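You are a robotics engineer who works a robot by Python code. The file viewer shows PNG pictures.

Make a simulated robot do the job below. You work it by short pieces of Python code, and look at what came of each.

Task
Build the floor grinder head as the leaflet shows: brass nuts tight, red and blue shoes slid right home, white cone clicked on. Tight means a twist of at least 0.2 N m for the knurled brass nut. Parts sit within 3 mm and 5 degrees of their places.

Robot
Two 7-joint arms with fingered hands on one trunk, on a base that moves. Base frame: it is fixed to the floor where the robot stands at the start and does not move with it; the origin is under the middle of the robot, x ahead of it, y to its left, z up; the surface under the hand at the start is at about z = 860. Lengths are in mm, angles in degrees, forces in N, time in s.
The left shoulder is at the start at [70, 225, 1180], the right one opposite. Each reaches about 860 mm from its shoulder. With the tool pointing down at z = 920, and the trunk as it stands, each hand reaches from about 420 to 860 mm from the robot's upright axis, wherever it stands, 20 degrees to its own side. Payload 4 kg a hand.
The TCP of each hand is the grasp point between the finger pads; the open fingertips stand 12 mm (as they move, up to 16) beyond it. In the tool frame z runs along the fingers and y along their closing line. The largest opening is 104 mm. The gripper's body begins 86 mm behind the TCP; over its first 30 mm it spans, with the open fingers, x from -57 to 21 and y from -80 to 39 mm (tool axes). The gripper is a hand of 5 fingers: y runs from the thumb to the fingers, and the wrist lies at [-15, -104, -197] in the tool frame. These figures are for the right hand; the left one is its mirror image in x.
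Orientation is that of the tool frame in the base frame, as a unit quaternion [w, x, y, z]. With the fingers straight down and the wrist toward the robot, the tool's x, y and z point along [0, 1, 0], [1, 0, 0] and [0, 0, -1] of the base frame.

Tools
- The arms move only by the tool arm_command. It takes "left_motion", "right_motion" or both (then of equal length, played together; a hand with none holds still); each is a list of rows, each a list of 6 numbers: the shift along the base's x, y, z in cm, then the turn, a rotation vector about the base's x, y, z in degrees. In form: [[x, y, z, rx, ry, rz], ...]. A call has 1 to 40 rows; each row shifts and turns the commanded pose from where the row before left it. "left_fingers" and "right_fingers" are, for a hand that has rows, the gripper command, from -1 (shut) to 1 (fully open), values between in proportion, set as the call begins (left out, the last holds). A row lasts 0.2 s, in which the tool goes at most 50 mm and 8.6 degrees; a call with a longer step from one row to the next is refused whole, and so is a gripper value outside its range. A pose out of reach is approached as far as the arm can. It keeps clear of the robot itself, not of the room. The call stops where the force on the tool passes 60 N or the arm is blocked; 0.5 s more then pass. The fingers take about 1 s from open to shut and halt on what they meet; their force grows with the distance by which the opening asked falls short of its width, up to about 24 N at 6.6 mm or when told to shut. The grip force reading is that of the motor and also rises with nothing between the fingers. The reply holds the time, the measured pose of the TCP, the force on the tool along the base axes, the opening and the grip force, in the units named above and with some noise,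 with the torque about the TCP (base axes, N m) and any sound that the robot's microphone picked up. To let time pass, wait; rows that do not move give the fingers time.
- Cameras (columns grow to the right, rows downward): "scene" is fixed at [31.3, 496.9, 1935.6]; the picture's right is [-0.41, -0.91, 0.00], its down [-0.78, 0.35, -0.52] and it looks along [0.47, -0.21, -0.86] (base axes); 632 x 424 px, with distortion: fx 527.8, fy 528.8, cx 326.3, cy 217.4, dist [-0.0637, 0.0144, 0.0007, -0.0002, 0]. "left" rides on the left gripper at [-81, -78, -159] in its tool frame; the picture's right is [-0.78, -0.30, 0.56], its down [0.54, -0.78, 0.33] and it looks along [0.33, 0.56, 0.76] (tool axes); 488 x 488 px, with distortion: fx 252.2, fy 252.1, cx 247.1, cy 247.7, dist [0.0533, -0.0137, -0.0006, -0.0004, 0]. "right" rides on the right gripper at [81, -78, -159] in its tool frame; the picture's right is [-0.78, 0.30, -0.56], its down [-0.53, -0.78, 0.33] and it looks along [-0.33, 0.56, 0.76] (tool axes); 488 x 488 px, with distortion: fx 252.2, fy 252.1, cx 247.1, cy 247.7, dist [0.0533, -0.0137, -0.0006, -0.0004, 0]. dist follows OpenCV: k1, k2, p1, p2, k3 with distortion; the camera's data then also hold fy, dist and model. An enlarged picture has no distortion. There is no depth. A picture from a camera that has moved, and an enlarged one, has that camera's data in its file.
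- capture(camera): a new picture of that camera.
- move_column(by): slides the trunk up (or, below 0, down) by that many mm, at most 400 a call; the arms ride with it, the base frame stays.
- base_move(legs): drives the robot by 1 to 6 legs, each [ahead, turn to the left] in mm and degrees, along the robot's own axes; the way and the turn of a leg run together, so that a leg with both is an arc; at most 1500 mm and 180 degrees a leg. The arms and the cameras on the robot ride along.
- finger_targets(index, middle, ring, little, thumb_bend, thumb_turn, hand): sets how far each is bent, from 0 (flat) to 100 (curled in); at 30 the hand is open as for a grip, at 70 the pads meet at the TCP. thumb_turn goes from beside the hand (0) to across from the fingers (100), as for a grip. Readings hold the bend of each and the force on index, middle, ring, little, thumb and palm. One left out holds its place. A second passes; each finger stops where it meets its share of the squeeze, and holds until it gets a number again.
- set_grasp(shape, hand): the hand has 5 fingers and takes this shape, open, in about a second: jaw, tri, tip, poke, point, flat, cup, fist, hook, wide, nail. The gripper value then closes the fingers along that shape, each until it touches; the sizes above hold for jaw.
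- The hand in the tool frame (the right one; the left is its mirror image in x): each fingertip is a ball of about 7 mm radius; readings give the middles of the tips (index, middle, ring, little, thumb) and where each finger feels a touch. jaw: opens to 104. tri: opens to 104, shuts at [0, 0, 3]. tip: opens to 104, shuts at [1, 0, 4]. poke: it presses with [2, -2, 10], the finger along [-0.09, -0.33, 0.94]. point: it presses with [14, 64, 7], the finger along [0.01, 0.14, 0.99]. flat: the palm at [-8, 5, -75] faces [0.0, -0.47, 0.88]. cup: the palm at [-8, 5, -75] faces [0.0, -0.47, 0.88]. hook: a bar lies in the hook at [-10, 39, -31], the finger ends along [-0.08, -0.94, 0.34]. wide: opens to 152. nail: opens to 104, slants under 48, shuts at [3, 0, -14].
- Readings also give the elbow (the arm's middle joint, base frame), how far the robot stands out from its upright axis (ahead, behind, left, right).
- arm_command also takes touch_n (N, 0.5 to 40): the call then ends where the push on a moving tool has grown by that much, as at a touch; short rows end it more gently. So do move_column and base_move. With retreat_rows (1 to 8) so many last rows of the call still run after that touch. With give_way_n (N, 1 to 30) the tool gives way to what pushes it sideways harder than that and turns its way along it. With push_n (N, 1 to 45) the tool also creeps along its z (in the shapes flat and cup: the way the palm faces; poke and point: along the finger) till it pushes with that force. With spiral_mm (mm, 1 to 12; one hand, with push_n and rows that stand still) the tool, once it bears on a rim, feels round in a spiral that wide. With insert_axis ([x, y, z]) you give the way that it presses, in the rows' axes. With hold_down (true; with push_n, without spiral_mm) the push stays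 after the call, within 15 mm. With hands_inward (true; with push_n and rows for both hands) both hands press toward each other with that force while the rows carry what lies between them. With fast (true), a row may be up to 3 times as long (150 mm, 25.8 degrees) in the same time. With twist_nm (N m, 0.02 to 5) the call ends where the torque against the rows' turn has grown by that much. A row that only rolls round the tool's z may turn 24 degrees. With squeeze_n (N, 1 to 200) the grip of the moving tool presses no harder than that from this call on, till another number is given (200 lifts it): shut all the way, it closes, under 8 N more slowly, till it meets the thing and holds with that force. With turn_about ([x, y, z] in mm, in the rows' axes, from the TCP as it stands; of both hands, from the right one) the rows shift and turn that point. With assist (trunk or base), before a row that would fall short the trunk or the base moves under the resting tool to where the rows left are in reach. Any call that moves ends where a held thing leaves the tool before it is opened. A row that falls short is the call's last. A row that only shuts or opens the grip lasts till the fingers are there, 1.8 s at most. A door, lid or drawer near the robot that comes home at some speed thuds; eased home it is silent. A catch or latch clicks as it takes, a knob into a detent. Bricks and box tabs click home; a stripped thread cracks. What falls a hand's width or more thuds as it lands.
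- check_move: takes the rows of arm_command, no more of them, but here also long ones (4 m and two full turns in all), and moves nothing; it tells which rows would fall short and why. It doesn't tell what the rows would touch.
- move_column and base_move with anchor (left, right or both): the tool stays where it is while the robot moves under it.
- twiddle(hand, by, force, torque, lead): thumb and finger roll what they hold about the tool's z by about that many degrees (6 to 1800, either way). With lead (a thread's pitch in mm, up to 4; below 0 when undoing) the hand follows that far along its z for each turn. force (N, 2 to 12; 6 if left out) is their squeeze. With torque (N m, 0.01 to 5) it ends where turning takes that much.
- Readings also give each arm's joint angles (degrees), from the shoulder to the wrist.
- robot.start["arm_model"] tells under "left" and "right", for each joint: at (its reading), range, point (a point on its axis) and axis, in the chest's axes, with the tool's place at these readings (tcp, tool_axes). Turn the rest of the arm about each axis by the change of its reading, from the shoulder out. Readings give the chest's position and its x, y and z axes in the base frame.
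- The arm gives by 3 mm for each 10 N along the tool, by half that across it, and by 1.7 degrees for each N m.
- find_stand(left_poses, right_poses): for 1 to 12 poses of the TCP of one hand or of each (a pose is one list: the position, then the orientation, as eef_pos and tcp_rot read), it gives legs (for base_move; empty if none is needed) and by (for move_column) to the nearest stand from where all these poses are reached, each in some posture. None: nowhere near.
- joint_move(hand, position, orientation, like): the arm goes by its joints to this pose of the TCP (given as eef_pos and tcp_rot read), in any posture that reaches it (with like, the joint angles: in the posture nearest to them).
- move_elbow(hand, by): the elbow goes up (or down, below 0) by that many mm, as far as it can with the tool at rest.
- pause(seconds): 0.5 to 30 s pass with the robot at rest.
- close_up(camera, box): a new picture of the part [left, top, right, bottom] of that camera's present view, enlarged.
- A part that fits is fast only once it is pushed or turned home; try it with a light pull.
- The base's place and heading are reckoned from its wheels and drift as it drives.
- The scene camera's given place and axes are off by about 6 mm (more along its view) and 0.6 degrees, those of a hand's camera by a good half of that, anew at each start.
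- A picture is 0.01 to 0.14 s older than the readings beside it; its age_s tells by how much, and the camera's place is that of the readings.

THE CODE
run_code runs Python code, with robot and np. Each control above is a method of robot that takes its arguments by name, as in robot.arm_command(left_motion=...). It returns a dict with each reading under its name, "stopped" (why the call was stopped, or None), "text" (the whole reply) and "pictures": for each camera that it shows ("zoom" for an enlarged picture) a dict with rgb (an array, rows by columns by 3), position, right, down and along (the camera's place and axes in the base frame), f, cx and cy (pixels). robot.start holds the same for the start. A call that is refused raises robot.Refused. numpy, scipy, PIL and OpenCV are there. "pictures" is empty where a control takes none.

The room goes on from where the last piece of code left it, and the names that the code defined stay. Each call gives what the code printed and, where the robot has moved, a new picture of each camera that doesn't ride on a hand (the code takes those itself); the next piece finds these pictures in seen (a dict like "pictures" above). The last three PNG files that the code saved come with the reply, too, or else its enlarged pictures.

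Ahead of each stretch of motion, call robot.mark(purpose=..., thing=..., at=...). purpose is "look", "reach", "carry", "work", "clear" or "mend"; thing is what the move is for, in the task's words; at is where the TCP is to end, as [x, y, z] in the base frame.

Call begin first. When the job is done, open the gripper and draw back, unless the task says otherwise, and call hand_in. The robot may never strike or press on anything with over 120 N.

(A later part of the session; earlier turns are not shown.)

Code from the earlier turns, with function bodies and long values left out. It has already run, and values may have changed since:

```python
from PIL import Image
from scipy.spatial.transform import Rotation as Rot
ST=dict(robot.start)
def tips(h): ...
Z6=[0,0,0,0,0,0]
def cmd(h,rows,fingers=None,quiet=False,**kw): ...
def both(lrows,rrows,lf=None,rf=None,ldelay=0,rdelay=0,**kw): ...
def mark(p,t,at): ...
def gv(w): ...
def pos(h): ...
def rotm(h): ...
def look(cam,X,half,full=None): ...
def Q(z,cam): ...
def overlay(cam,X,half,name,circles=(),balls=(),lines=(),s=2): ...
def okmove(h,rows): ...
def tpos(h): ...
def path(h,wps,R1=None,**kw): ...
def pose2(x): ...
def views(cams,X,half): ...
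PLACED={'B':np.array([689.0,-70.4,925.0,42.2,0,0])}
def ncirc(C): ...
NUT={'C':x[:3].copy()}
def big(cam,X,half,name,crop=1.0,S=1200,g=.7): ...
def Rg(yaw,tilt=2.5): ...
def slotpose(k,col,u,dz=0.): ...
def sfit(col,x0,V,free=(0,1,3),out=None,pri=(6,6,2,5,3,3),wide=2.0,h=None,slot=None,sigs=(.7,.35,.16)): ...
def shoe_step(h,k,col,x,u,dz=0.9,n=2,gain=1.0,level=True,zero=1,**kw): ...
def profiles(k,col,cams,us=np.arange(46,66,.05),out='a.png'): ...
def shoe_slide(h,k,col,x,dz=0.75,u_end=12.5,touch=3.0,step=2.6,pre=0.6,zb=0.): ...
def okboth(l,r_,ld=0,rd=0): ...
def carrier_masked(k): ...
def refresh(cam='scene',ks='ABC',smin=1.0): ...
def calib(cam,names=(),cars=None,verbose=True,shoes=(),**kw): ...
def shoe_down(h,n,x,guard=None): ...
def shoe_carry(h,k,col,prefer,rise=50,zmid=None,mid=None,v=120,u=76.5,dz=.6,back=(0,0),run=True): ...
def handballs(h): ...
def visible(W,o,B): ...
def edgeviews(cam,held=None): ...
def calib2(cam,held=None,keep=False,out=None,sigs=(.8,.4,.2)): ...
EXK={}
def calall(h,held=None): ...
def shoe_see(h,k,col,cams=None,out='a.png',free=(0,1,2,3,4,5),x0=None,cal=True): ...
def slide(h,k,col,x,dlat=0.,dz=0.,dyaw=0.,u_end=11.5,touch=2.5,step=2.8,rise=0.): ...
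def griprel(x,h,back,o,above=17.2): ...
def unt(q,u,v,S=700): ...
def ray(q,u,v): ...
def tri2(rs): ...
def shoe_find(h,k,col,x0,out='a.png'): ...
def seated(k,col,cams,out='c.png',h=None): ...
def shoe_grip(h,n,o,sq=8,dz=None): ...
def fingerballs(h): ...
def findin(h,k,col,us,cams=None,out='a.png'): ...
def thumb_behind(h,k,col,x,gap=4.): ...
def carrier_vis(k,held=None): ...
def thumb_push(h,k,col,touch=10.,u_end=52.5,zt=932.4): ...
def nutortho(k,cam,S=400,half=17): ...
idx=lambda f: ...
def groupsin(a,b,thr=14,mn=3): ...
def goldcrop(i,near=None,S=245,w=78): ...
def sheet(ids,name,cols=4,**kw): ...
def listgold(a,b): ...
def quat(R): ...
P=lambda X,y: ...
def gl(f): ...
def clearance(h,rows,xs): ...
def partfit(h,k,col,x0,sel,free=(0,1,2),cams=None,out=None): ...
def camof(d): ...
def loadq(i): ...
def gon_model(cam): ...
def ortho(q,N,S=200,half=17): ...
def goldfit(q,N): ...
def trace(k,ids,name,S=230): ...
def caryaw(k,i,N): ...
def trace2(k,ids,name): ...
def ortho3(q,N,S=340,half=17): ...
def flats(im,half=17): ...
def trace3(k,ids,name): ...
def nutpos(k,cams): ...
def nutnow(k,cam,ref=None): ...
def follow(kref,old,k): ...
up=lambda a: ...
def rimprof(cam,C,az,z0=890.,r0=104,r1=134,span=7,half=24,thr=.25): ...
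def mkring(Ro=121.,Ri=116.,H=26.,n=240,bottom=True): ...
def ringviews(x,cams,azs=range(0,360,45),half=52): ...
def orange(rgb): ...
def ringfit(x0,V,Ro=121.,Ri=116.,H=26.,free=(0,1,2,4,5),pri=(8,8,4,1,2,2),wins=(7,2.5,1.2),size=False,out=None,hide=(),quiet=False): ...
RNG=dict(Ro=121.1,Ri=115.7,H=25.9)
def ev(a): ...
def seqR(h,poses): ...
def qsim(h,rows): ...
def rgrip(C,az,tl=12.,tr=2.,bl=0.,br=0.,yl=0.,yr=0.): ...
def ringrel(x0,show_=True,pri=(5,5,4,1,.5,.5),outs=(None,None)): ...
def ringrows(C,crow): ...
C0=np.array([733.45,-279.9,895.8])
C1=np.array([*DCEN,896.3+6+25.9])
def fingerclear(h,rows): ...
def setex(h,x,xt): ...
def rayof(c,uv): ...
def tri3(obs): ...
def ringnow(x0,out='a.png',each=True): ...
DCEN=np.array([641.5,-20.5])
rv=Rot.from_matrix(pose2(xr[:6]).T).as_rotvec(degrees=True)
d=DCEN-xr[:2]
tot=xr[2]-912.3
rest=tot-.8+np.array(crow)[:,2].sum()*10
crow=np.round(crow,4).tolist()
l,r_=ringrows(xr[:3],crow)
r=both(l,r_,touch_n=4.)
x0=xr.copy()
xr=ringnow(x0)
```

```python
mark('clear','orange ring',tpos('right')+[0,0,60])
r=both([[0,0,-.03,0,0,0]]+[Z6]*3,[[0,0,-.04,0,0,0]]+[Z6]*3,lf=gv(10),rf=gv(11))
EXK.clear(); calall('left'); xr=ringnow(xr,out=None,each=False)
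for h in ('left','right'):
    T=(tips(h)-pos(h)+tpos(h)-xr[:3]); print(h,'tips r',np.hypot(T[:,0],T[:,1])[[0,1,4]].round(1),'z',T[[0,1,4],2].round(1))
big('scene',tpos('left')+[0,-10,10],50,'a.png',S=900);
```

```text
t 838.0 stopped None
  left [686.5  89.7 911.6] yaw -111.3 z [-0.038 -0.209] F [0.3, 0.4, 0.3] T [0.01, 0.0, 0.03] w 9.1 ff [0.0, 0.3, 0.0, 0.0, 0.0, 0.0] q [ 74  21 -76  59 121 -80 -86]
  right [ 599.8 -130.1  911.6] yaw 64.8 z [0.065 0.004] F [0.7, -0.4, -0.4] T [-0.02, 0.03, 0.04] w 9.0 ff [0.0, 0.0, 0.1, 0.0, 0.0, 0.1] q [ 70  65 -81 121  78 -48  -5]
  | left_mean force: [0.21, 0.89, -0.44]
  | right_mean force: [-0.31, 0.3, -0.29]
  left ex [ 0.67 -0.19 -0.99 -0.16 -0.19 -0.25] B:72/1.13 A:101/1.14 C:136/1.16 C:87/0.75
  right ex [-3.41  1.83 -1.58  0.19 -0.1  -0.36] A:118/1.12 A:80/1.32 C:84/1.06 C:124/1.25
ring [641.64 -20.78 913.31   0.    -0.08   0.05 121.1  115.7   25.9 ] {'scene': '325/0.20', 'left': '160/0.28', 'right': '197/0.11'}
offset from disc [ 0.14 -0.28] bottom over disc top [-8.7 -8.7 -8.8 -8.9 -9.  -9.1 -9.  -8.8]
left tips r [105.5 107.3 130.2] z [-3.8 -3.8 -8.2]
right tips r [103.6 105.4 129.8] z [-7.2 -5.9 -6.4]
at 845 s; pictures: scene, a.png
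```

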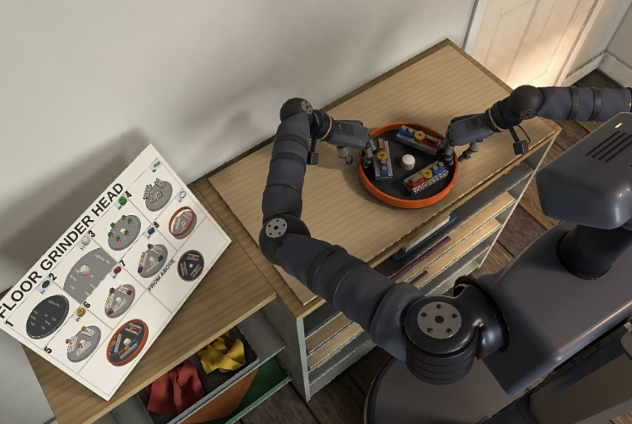

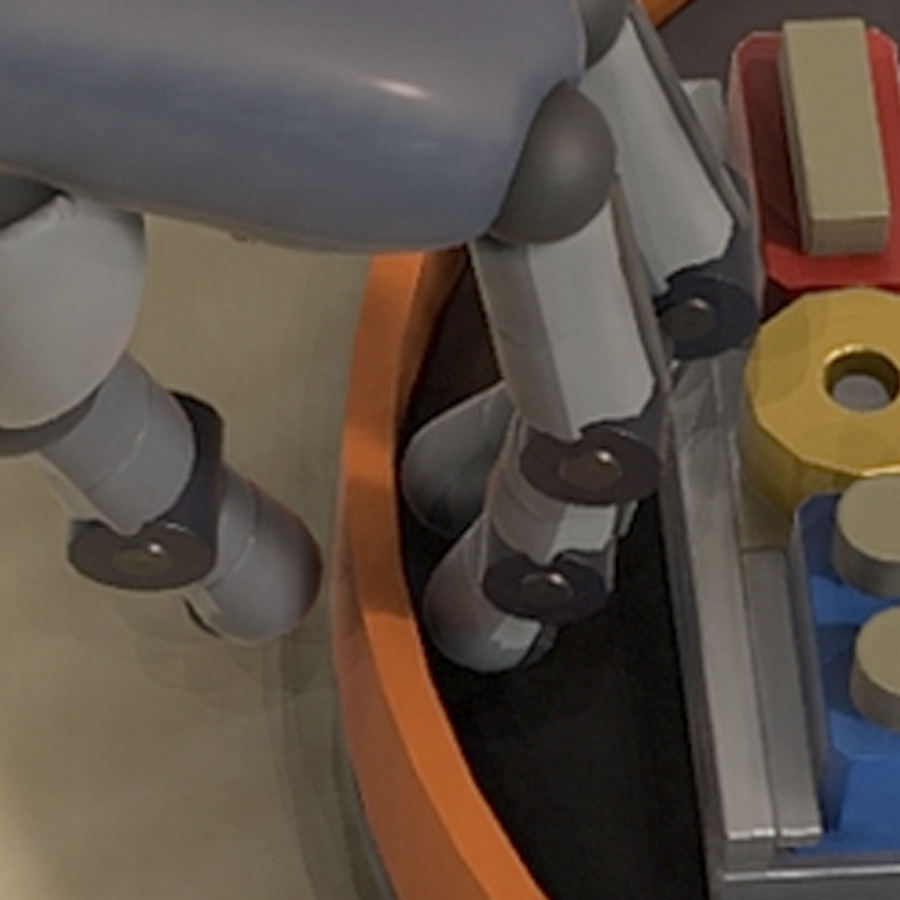

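```python
pl=pos('left'); pr=pos('right'); eL=ev(67.5)
l=[[*((eL*.9+[0,0,2.5])/10),0,0,0],[*((eL*.4+[0,0,7])/10),0,0,0],[*((eL*.2+[0,0,12])/10),0,0,0],[*((eL*2+[0,0,17])/10),0,0,0],[*((eL*8+[0,0,19])/10),0,0,0],[*((eL*10+[0,0,14])/10),0,0,0],[*((eL*6+[0,0,7])/10),0,0,0]]
r_=[[0,0,.25,0,0,0],[0,0,.7,0,0,0],[0,0,1.2,0,0,0],[*((-eL*2+[0,0,17])/10),0,0,0],[*((-eL*8+[0,0,19])/10),0,0,0],[*((-eL*10+[0,0,14])/10),0,0,0],[*((-eL*6+[0,0,7])/10),0,0,0]]
l=np.round(l,4).tolist(); r_=np.round(r_,4).tolist()
r=both(l,r_)
refresh('scene'); EXK.clear(); calall('left')
```

```text
t 849.9 stopped None
  left [696.2 116.3 988.8] yaw -111.3 z [-0.037 -0.209] F [-0.1, -0.1, 0.2] T [0.0, 0.0, 0.02] w 9.2 ff [0.0, 0.0, 0.0, 0.1, 0.0, 0.0] q [ 81  23 -74  58 124 -87 -82]
  right [ 587.3 -153.6  990.4] yaw 64.8 z [0.065 0.004] F [-0.4, 0.2, 0.0] T [0.02, 0.0, 0.0] w 9.0 ff [0.0, 0.0, 0.1, 0.0, 0.0, 0.0] q [ 77  71 -74 125  91 -57  -8]
  refresh A scene [-0.45 -1.45  0.16] 1.5 
  refresh B scene [ 1.24 -0.17 -0.1 ] 1.32 
  refresh C scene [ 0.93 -2.07  0.53] 1.52 
  left ex [-0.21 -0.89  0.66 -0.04 -0.12 -0.08] B:79/1.14 A:120/1.19 A:48/1.25 C:150/1.21 C:116/1.02
  right ex [-1.41  1.06  0.76 -0.07 -0.15 -0.04] B:45/1.27 A:118/1.29 A:81/1.45 C:102/1.40 C:147/1.46
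at 850 s; pictures: scene, 4842_zoom.png, 4843_zoom.png, 4844_zoom.png
```

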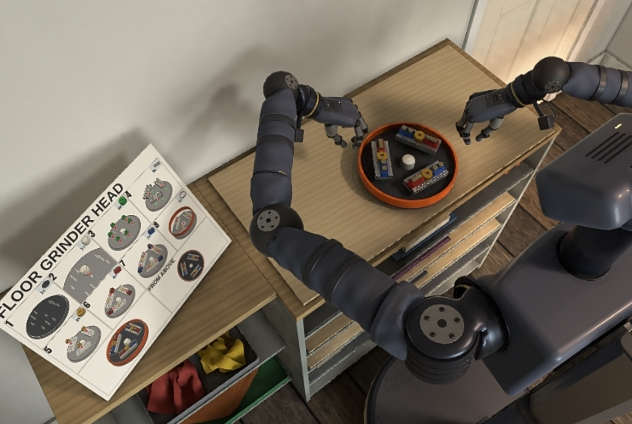

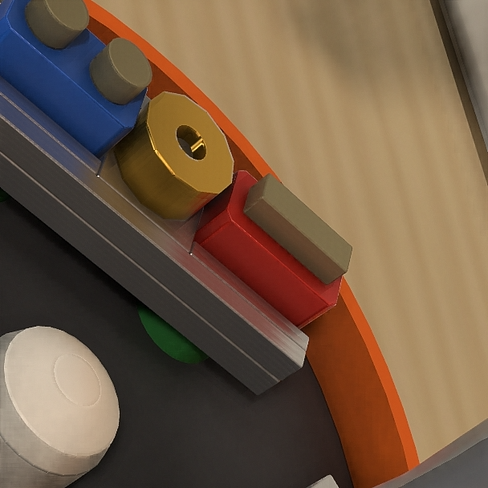

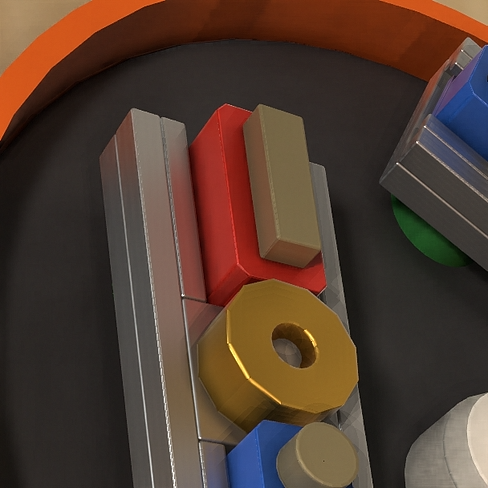

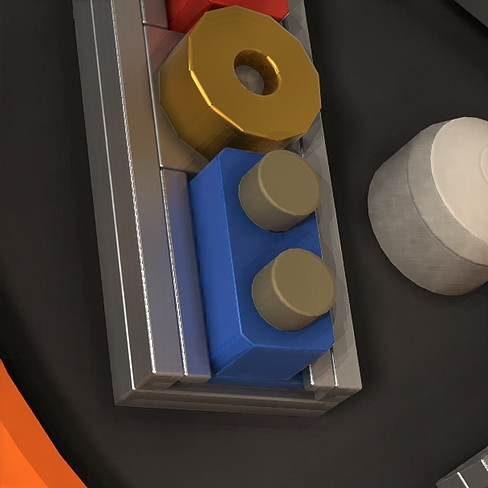

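```python
def audit():
    refresh('scene'); EXK.clear(); calall('left'); ims=[]
    for k in 'ABC':
        NUT[k]=nutpos(k,['scene']); print(k,'nut-carrier',(NUT[k][:2]-PLACED[k][:2]).round(2))
        for c in ('left','right'):
            try: ims.append(nutnow(k,c))
            except Exception as e: ims.append(np.zeros((340,340,3),np.uint8))
    Image.fromarray(np.vstack([np.hstack(ims[0::2]),np.hstack(ims[1::2])])).save('b.png')
    for k in 'ABC':
        for c in 'rb': seated(k,c,['scene','left','right'] if k!='B' else ['scene','left'],out=None)
audit(); DCEN=np.mean([NUT[k][:2] for k in 'ABC'],0); print(DCEN)
xr=ringnow(np.array([*DCEN,912.5,0,0,0]),out=None)
big('scene',np.array([*DCEN,905.]),135,'a.png',S=1300,g=.7);
```

```text
refresh A scene [ 0.09 -0.1  -0.01] 1.5 
  refresh B scene [ 0.02 -0.04  0.08] 1.32 
  refresh C scene [ 0.04 -0.07 -0.03] 1.51 
  left ex [ 0.03 -0.97  0.65 -0.04 -0.1  -0.1 ] B:79/1.16 A:120/1.20 A:48/1.24 C:150/1.19 C:116/1.01
  right ex [-1.48  1.05  0.76 -0.07 -0.16 -0.06] B:45/1.29 A:118/1.29 A:81/1.44 C:102/1.40 C:147/1.44
A nut-carrier [-0.21  0.45]
A left nut 2.4 (0.73) rel 24.0
A right nut 2.8 (0.68) rel 24.4
B nut-carrier [-0.24 -0.33]
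B left nut 27.5 (0.25) rel 20.3
B right nut 1.0 (0.11) rel 23.8
C nut-carrier [-0.7   0.14]
C left nut 18.9 (0.56) rel 10.7
C right nut 19.2 (0.60) rel 11.0
A r ['scene', 'left', 'right'] short of home 0.18 lat 0.23 z 1.04 yaw -0.1 score 0.86
A b ['scene', 'left', 'right'] short of home 0.08 lat -0.21 z 1.31 yaw 0.1 score 0.92
B r ['scene', 'left'] short of home 0.09 lat 0.05 z 1.34 yaw -0.1 score 1.00
B b ['scene', 'left'] short of home 0.19 lat 2.83 z 4.56 yaw -0.4 score 0.68
C r ['scene', 'left', 'right'] short of home 0.05 lat -0.44 z 1.01 yaw 0.1 score 0.93
C b ['scene', 'left', 'right'] short of home 0.20 lat -0.20 z 1.01 yaw 0.2 score 0.98
[641.56636942 -21.76558812]
ring [642.04 -21.74 912.86   0.    -0.04   0.04 121.1  115.7   25.9 ] {'scene': '363/0.16', 'left': '218/0.13', 'right': '282/0.14'}
ring [642.07 -21.6  912.86   0.    -0.04   0.04 121.1  115.7   25.9 ] {'scene': '362/0.18'}
ring [642.33 -21.12 913.51   0.    -0.08   0.14 121.1  115.7   25.9 ] {'left': '218/0.11'}
ring [641.93 -21.94 913.19   0.    -0.14  -0.08 121.1  115.7   25.9 ] {'right': '282/0.08'}
offset from disc [0.48 0.03] bottom over disc top [-9.3 -9.2 -9.3 -9.4 -9.4 -9.5 -9.4 -9.3]
at 850 s; pictures: b.png, a.png
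```

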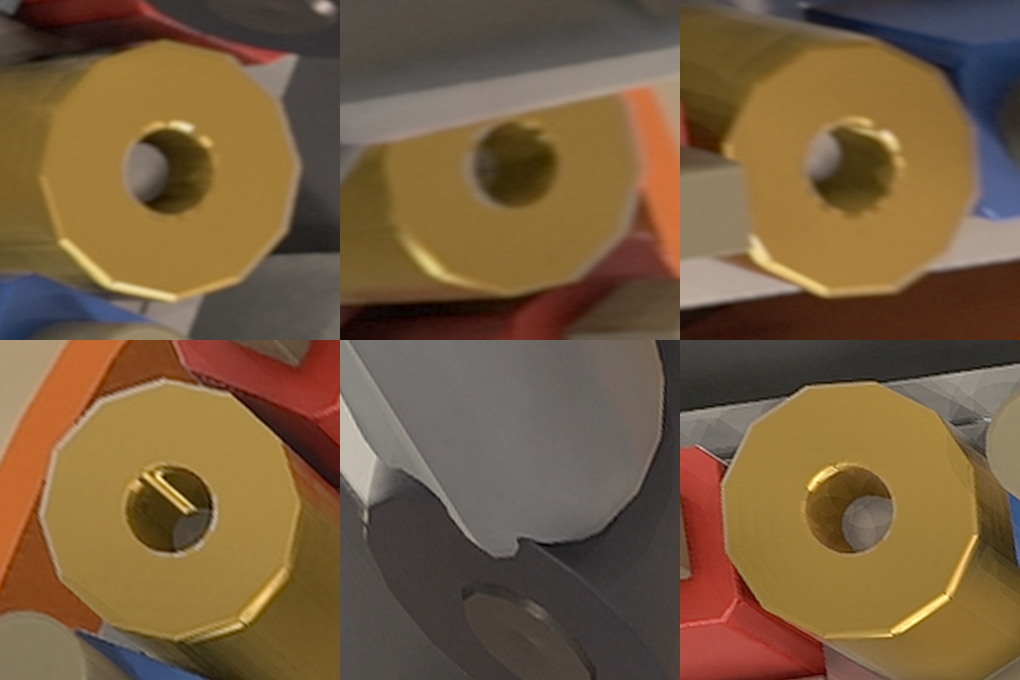

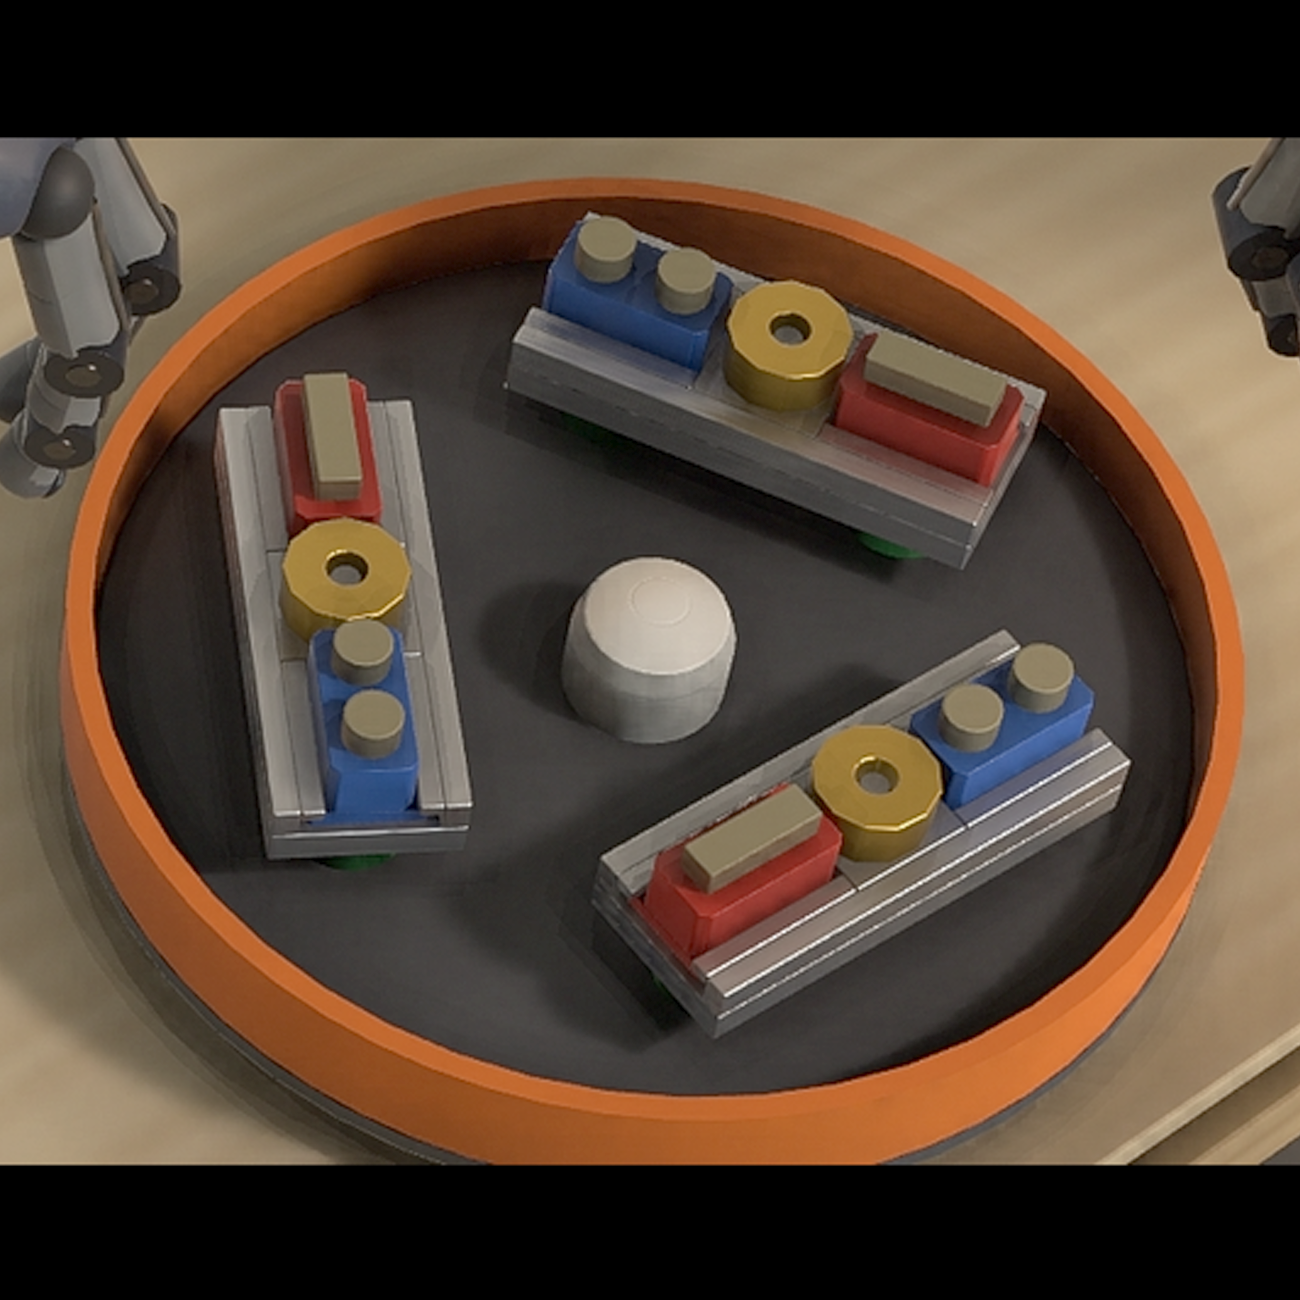

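```python
ims=[]
for k in 'ABC':
    A=[]
    for i in range(4):
        q=Q(look('scene',NUT[k]+np.random.uniform(-3,3,3)*[1,1,0],20),'scene'); A.append(ortho3(q,NUT[k]))
    im=np.mean(A,0); a,c=flats(im); print(k,'scene nut %.1f (%.2f) rel %.1f'%(a,c,(a-PLACED[k][3])%30)); ims.append((255*(im/255.)**.7).astype(np.uint8))
Image.fromarray(np.hstack(ims)).save('a.png')
seated('B','b',['scene'],out=None)
x0,o=slotpose('B','b',32,1.2); x,s=sfit('b',x0,views(['scene'],x0[:3]+[0,0,14],30),slot='B',wide=1,out='b.png'); print('B blue short %.2f'%((x[:3]-x0[:3])@o),s)
```

```text
A scene nut 2.9 (0.71) rel 24.5
B scene nut 28.2 (0.66) rel 21.0
C scene nut 18.9 (0.67) rel 10.6
B b ['scene'] short of home 0.66 lat 1.01 z 2.45 yaw -0.6 score 1.09
B blue short 0.94 1.0797791295053125
at 850 s; pictures: a.png, b.png
```

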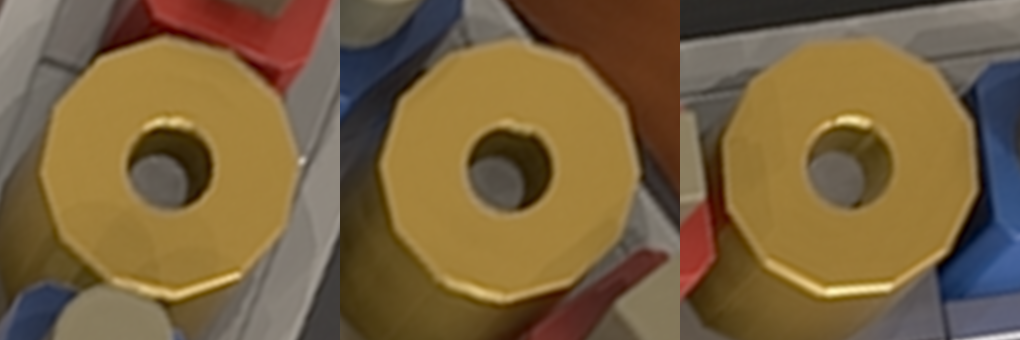

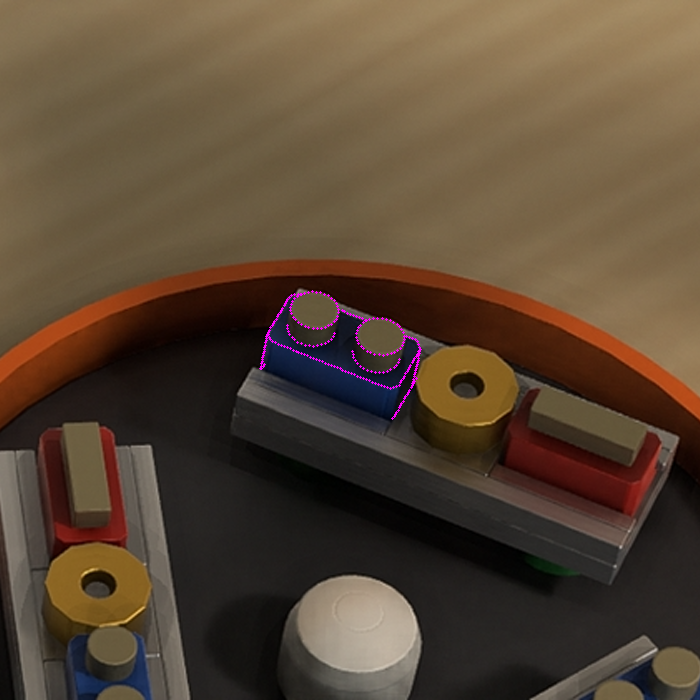

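```python
h='right'; k='B'; X=NUT['B']+[0,0,10]; p=tpos(h); yB=PLACED['B'][3]+90+11.5
rows=path(h,[p+(X-p)*[.6,.6,0]+[0,0,-8],X+[0,0,14],X],Rg(yB),v=85,w=38,rfrac=(0,.8)); okmove(h,rows); print(len(rows),yB); fingerclear(h,rows)
okmove(h,rows+[[0,0,-.8,0,0,0]]+[[0,0,0,0,0,-7]]*4)
mark('mend','brass nut',NUT['B']+[0,0,1.8])
r=cmd(h,rows+[Z6],gv(36))
refresh('scene',ks='AC'); calall(h); N=nutpos('B',['right']); print('nut',N.round(2),NUT['B'].round(2),'tool',(rotm(h).T@(N-tpos(h))).round(1),tpos(h)); NUT['B']=N
i0=nutnow('B','right'); overlay('right',N,40,'a.png',circles=ncirc(N))
for c in 'rb': seated('B',c,['right','scene'],h=h,out=None)
```

```text
14 138.68479187210303
right 63Cstud 59Bstud 52Bstud 44Bstud 38Bstud 34Bstud 32Bstud 28Bstud 23Bstud 18Bstud 12Bstud 7Bstud 2Bstud -1Bstud
t 853.1 stopped None
  right [683.3 -74.6 944.8] yaw 138.5 z [-0.035  0.031] F [-0.6, -0.8, 1.7] T [0.01, 0.02, -0.02] w 32.4 ff [0.0, 0.0, 0.1, 0.1, 0.0, 0.0] q [ 79  26 -75  62 116 -99 -96]
  refresh A scene [ 0.    0.01 -0.01] 1.5 
  refresh C scene [-0.01 -0.01  0.01] 1.52 
  right ex [-0.76 -1.08  1.37 -0.14 -0.03 -0.07] B:111/1.36 A:35/1.17 C:117/1.23 C:150/1.60
  left ex [ 0.43 -0.76  0.56 -0.01 -0.08 -0.1 ] B:79/1.31 A:120/1.19 A:47/1.25 C:150/1.22 C:116/1.04
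nut [682.61 -73.05 936.85] [682.72 -73.72 936.85] tool [-2.1  1.7  9.1] [682.77835829 -76.05759999 945.87221535]
B right nut 28.1 (0.71) rel 20.9
B r ['right', 'scene'] short of home 0.17 lat 0.29 z 1.15 yaw 0.5 score 0.93
B b ['right', 'scene'] short of home 0.90 lat 0.01 z 1.18 yaw -0.5 score 0.86
at 853 s; pictures: scene, a.png
```

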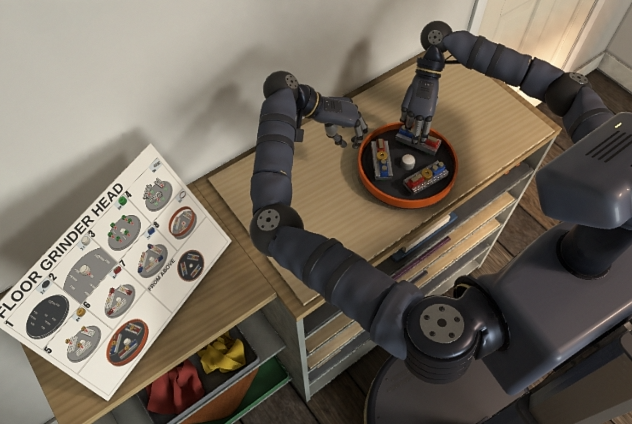

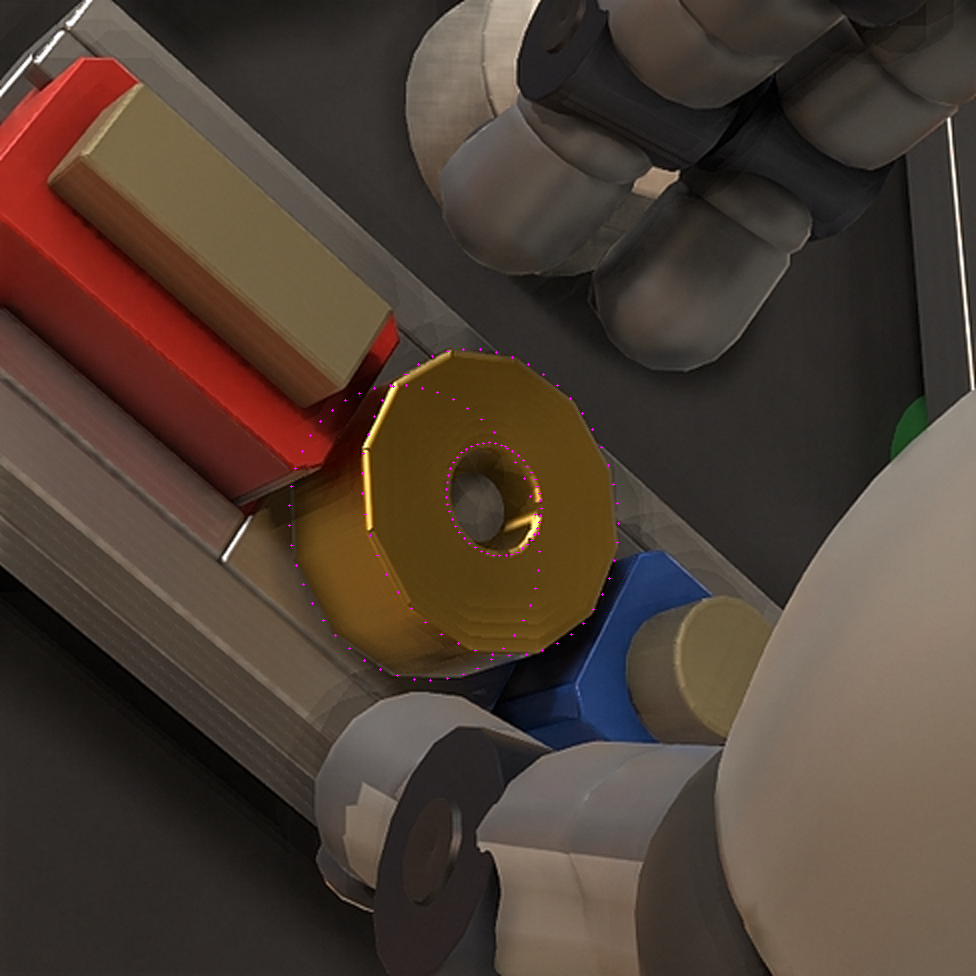

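```python
X=NUT['B']+[0,0,2.3]; d=X-tpos(h); d[:2]*=.72; print(d.round(1))
rows=[[*(np.array([d[0]*a,d[1]*a,d[2]*f])/10).tolist(),0,0,0] for a,f in ((.55,.3),(.35,.45),(.1,.25))]; okmove(h,rows)
r=cmd(h,rows+[Z6])
calall(h); N=nutpos('B',['right']); print('off',(X-tpos(h)).round(1),'tool',(rotm(h).T@(N-tpos(h))).round(1)); overlay(h,N,32,'a.png',circles=ncirc(N))
xt,o=slotpose('B','b',0); lat=np.cross([0,0,1],o); print(((tips(h)-pos(h)+tpos(h)-N)@np.stack([o,lat,[0,0,1]],1))[[0,1,4]].round(1))
```

```text
[-0.1  2.2 -6.7]
t 854.0 stopped None
  right [684.5 -72.2 936.8] yaw 138.5 z [-0.033  0.031] F [0.0, -1.3, -0.1] T [0.04, -0.02, -0.03] w 32.4 ff [0.0, 0.0, 0.0, 0.0, 0.0, 0.0] q [ 78  26 -75  61 115 -99 -96]
  right ex [-1.08 -0.85  2.9  -0.11  0.06 -0.07] B:108/1.36 A:26/1.12 C:99/1.21 C:150/1.61
  left ex [ 0.47 -0.95  0.43 -0.03 -0.07 -0.12] B:50/1.21 A:120/1.20 A:48/1.27 C:150/1.22 C:99/1.03
off [-0.8  0.3 -0.3] tool [0.4 0.6 2.7]
[[-13.1  22.9   0.2]
 [  3.3  25.    0.7]
 [  5.7 -26.1  -1.2]]
at 854 s; pictures: scene, a.png
```

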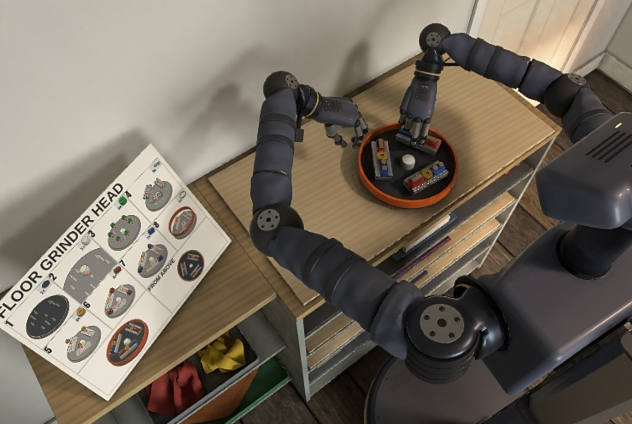

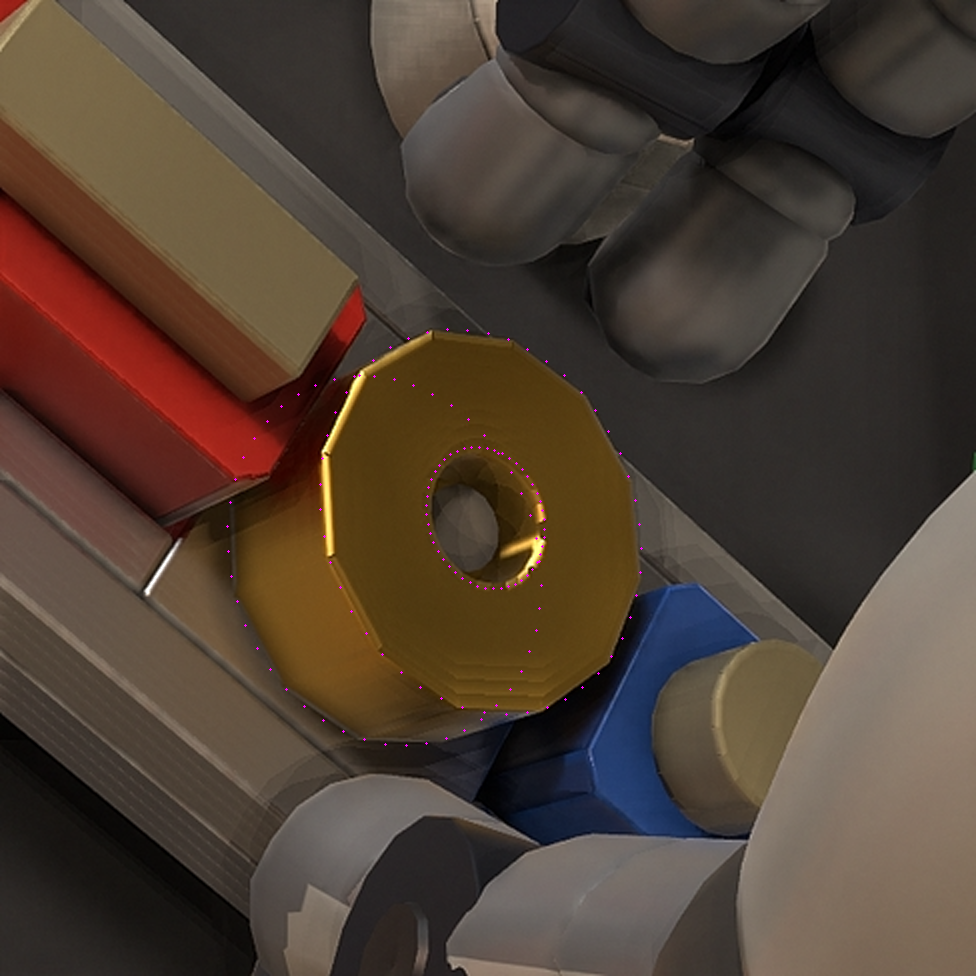

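```python
mark('mend','brass nut',tpos(h))
r=cmd(h,[[-.03,.01,0,0,0,0]]+[Z6]*9,-1,squeeze_n=21); T0=np.array(ST[h+'_torque']); F0=np.array(ST[h+'_force'])
mf=np.array(ST[h+'_mean force']) if h+'_mean force' in ST else F0
if np.linalg.norm(F0)>6 or mf[2]>1.5: raise Exception('load')
s_=-o*.17+[0,0,.0]
rows=[[*(s_/10).round(4).tolist(),0,0,-2.0]]*7; okmove(h,rows)
r=cmd(h,rows,twist_nm=.34)
calall(h); N=nutpos('B',['right']); d=N-tpos(h); T=np.array(ST[h+'_torque']); F=np.array(ST[h+'_force'])
print('tool',(rotm(h).T@d).round(1),'Tz about the nut %.3f'%(T[2]-np.cross(d/1000,F)[2]),'T0',T0)
i1=nutnow(k,h); overlay(h,N,30,'a.png',circles=ncirc(N))
print(((tips(h)-pos(h)+tpos(h)-N)@np.stack([o,lat,[0,0,1]],1))[[0,1,4]].round(1))
```

```text
t 856.6 stopped None
  right [685.  -72.3 936.3] yaw 138.4 z [-0.033  0.031] F [0.6, -0.7, 0.4] T [-0.01, 0.0, -0.03] w 14.7 ff [11.7, 10.4, 0.1, 0.0, 20.3, 0.0] q [ 78  26 -75  61 115 -99 -96]
  | left_mean force: [-0.02, 0.09, 0.05]
  | right_mean force: [0.91, -0.45, -0.02]
  | right_touch: [[7.5, 11.6, 3.6], [-5.0, 11.8, 3.0], -, -, [-0.2, -12.0, 3.4]]
t 858.3 stopped None
  right [683.6 -72.5 937.8] yaw 124.8 z [-0.026  0.036] F [1.8, -0.5, 0.6] T [-0.02, 0.0, 0.06] w 14.1 ff [13.0, 10.0, 0.0, 0.1, 20.1, 0.1] q [ 77  31 -75  69 116 -89 -83]
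  | right_touch: [[6.0, 10.8, 3.9], [-4.7, 12.0, 4.7], -, -, [-4.1, -12.5, 3.5]]
  right ex [-0.37 -2.32  0.81 -0.05  0.08  0.46] B:140/1.43 B:26/1.11 A:36/1.45 C:118/1.38 C:149/1.59
  left ex [-0.6  -0.64  0.55 -0.05 -0.09  0.11] B:79/1.21 A:120/1.03 A:47/1.24 C:150/1.21 C:116/1.06
tool [-1.4  1.   1.7] Tz about the nut 0.063 T0 [-0.01  0.   -0.03]
B right nut 27.8 (0.74) rel 20.6
[[-10.3  13.1  -2.2]
 [  8.3  13.4  -0.8]
 [  1.6 -17.7  -2.4]]
at 858 s; pictures: scene, a.png
```

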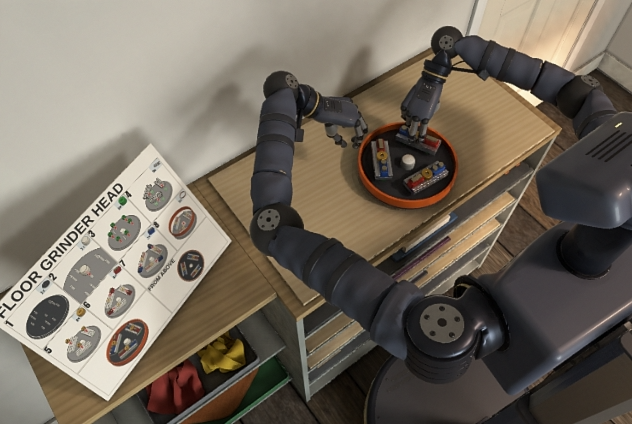

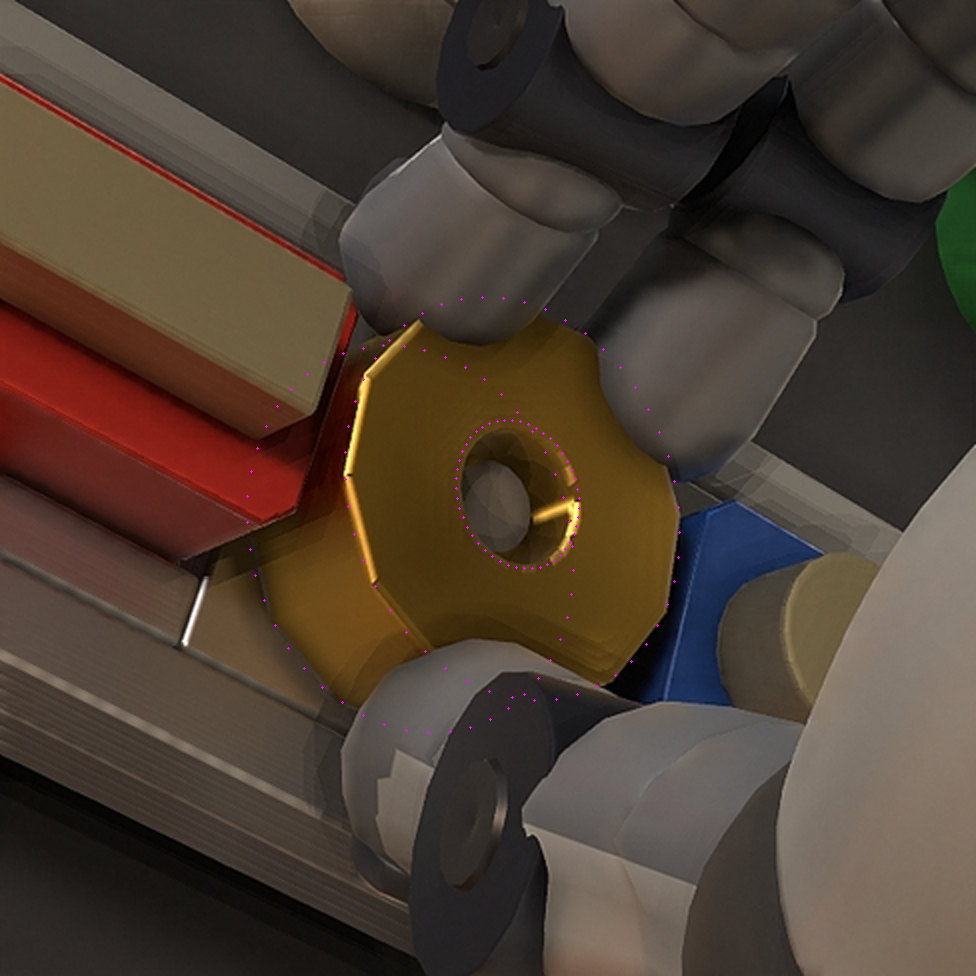

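```python
def twistmore(deg,tn,shift=0.):
    n=int(round(deg/2)); s_=-o*shift/n
    rows=[[*(s_/10).round(4).tolist(),0,0,-deg/n]]*n; okmove(h,rows)
    r=cmd(h,rows,twist_nm=tn)
    calall(h); N=nutpos(k,[h]); d=N-tpos(h); T=np.array(ST[h+'_torque']); F=np.array(ST[h+'_force'])
    print('tool',(rotm(h).T@d).round(1),'Tz about the nut %.3f'%(T[2]-np.cross(d/1000,F)[2]))
    nutnow(k,h); overlay(h,N,30,'a.png',circles=ncirc(N))
    print(((tips(h)-pos(h)+tpos(h)-N)@np.stack([o,lat,[0,0,1]],1))[[0,1,4]].round(1))
twistmore(10,.27,.2)
```

```text
t 859.6 stopped None
  right [683.6 -74.3 937. ] yaw 115.2 z [-0.024  0.04 ] F [-2.8, -2.3, -0.4] T [0.01, 0.02, 0.22] w 14.0 ff [16.7, 8.3, 0.0, 0.0, 19.8, 0.1] q [ 76  35 -74  74 114 -83 -74]
  | right_touch: [[7.0, 11.6, 4.0], [-5.9, 11.3, 3.2], -, -, [-3.6, -11.9, 1.6]]
  right ex [-1.45 -0.8   1.58 -0.13  0.09  0.27] B:142/1.40 B:29/1.15 A:60/1.47 C:117/1.35 C:148/1.50
  left ex [ 0.85 -0.84  1.27  0.05  0.02 -0.08] B:79/1.25 A:120/1.20 A:48/1.23 C:150/1.21 C:116/1.05
tool [-2.   1.3  1.5] Tz about the nut 0.217
B right nut 26.9 (0.69) rel 19.7
[[ -9.3  14.7  -1.7]
 [  9.7  11.7  -1. ]
 [ -0.2 -16.2  -0.8]]
at 860 s; pictures: scene, a.png
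```

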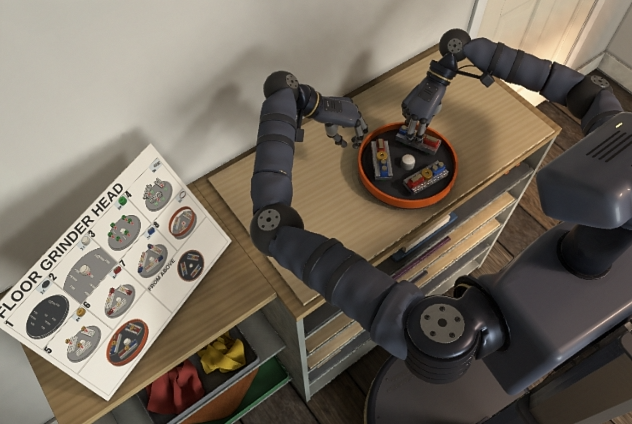

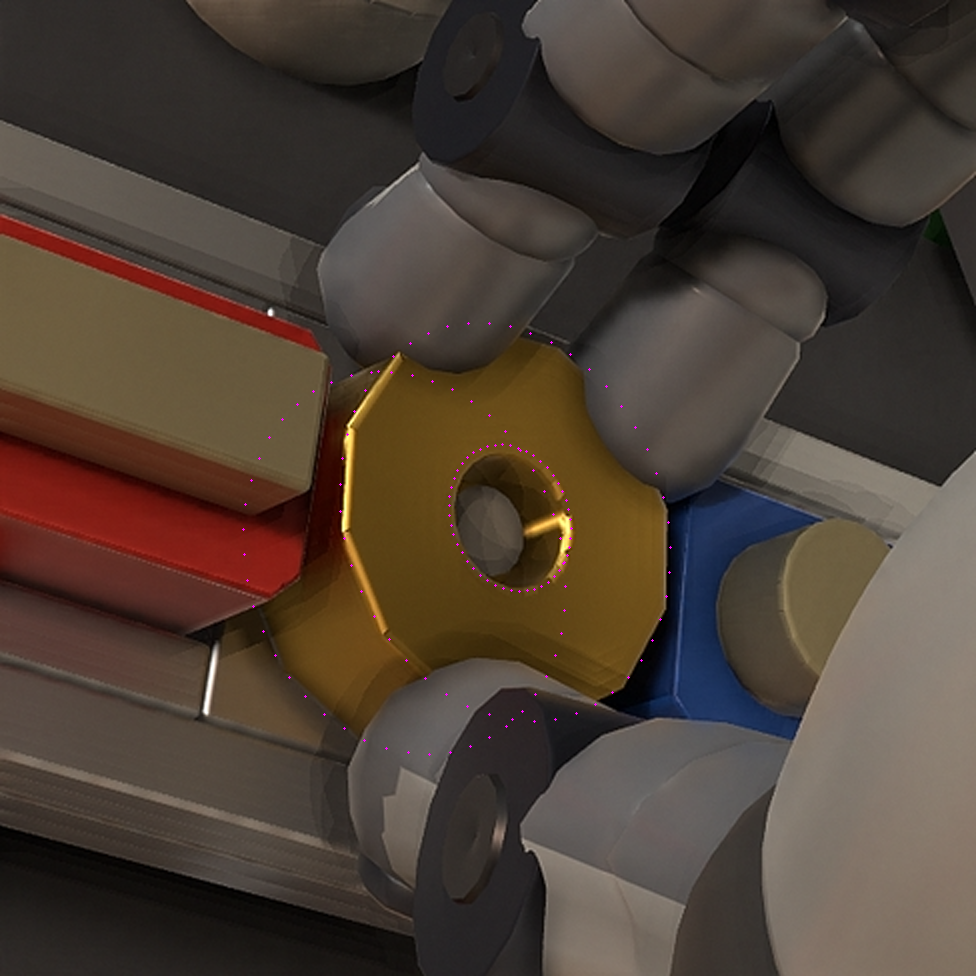

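```python
twistmore(8,.125,.8)
```

```text
t 861.0 stopped None
  right [681.2 -74.6 938.2] yaw 107.3 z [-0.016  0.041] F [-0.3, -2.7, 0.5] T [0.02, 0.01, 0.35] w 14.1 ff [16.1, 10.7, 0.0, 0.0, 22.3, 0.1] q [ 75  38 -74  79 112 -77 -66]
  | right_touch: [[7.7, 10.2, 3.8], [-8.7, 12.5, 3.3], -, -, [-1.6, -11.3, 3.3]]
  right ex [-0.36 -1.19  0.69 -0.08 -0.16  0.47] B:138/1.38 A:80/1.55 C:85/1.50 C:116/1.53
  left ex [ 0.87 -1.03  1.36  0.04  0.05 -0.08] B:79/1.24 A:120/1.20 A:49/1.23 C:150/1.20 C:99/1.04
tool [-3.1  1.2  2.1] Tz about the nut 0.356
B right nut 23.1 (0.62) rel 15.9
[[ -9.   15.8  -1.4]
 [ 12.2  10.9  -1.7]
 [ -6.2 -16.6  -1.7]]
at 861 s; pictures: scene, a.png
```

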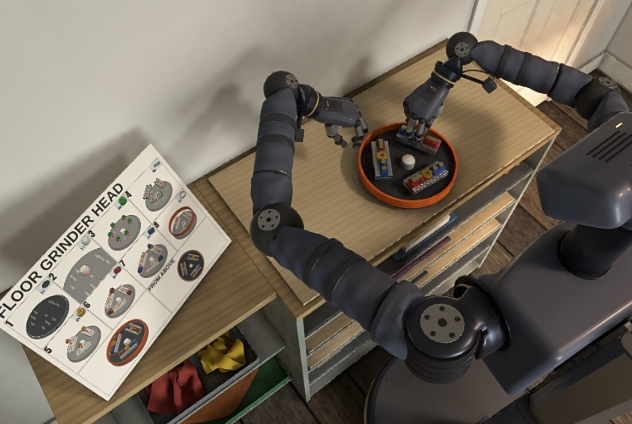

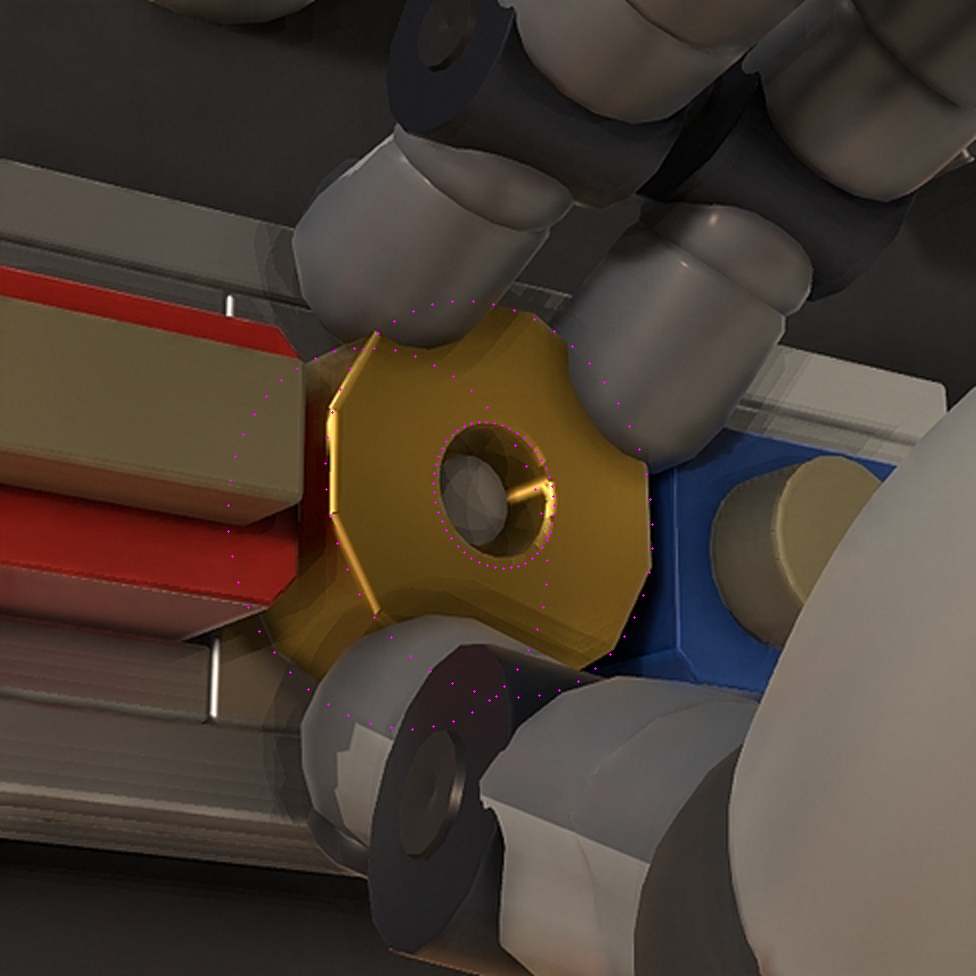

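```python
mark('clear','brass nut',tpos(h)+[0,0,3])
s_=o*.55
r=cmd(h,[[*((s_+[0,0,.3])/10).round(4).tolist(),0,0,4.5]]*2+[[*((s_+[0,0,1.])/10).round(4).tolist(),0,0,4.5]]*2,gv(35))
refresh('scene',ks='AC'); calall(h); i1=nutnow('B',h); nutnow('A','left'); nutnow('C','left')
x0,o=slotpose('B','b',33,1.2); x,s=sfit('b',x0,views(['right'],x0[:3]+[0,0,14],28),h=h,slot='B',wide=1,out='a.png'); print('blue short %.2f'%((x[:3]-slotpose('B','b',32)[0][:3])@o),s)
seated('B','r',['right','scene'],h=h,out=None)
xt,o=slotpose('B','b',14); big('right',xt[:3]+[0,0,8],16,'b.png',S=900,g=.5); print(tpos(h))
```

```text
t 862.2 stopped None
  right [683.5 -72.  940. ] yaw 124.5 z [-0.028  0.04 ] F [0.1, -0.1, -0.1] T [-0.02, 0.02, -0.03] w 34.4 ff [0.1, 0.1, 0.1, 0.0, 0.1, 0.0] q [ 77  31 -74  69 116 -89 -83]
  refresh A scene [0.   0.04 0.  ] 1.49 
  refresh C scene [ 0.01  0.03 -0.01] 1.5 
  right ex [-0.6  -0.25  1.99 -0.21 -0.04 -0.15] B:143/1.39 B:37/0.89 A:28/1.50 A:29/1.10 C:118/1.37 C:146/1.58
  left ex [ 0.4  -0.66  0.75  0.05 -0.02 -0.07] B:62/1.21 A:120/1.22 A:47/1.24 C:150/1.23 C:99/1.02
B right nut 22.6 (0.65) rel 15.4
A left nut 2.4 (0.68) rel 24.0
C left nut 19.1 (0.56) rel 10.9
blue short 2.47 0.5687005156469931
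B r ['right', 'scene'] short of home 0.11 lat 0.27 z 1.09 yaw 0.3 score 0.99
[683.31332928 -72.85883523 941.58359965]
at 862 s; pictures: scene, a.png, b.png
```

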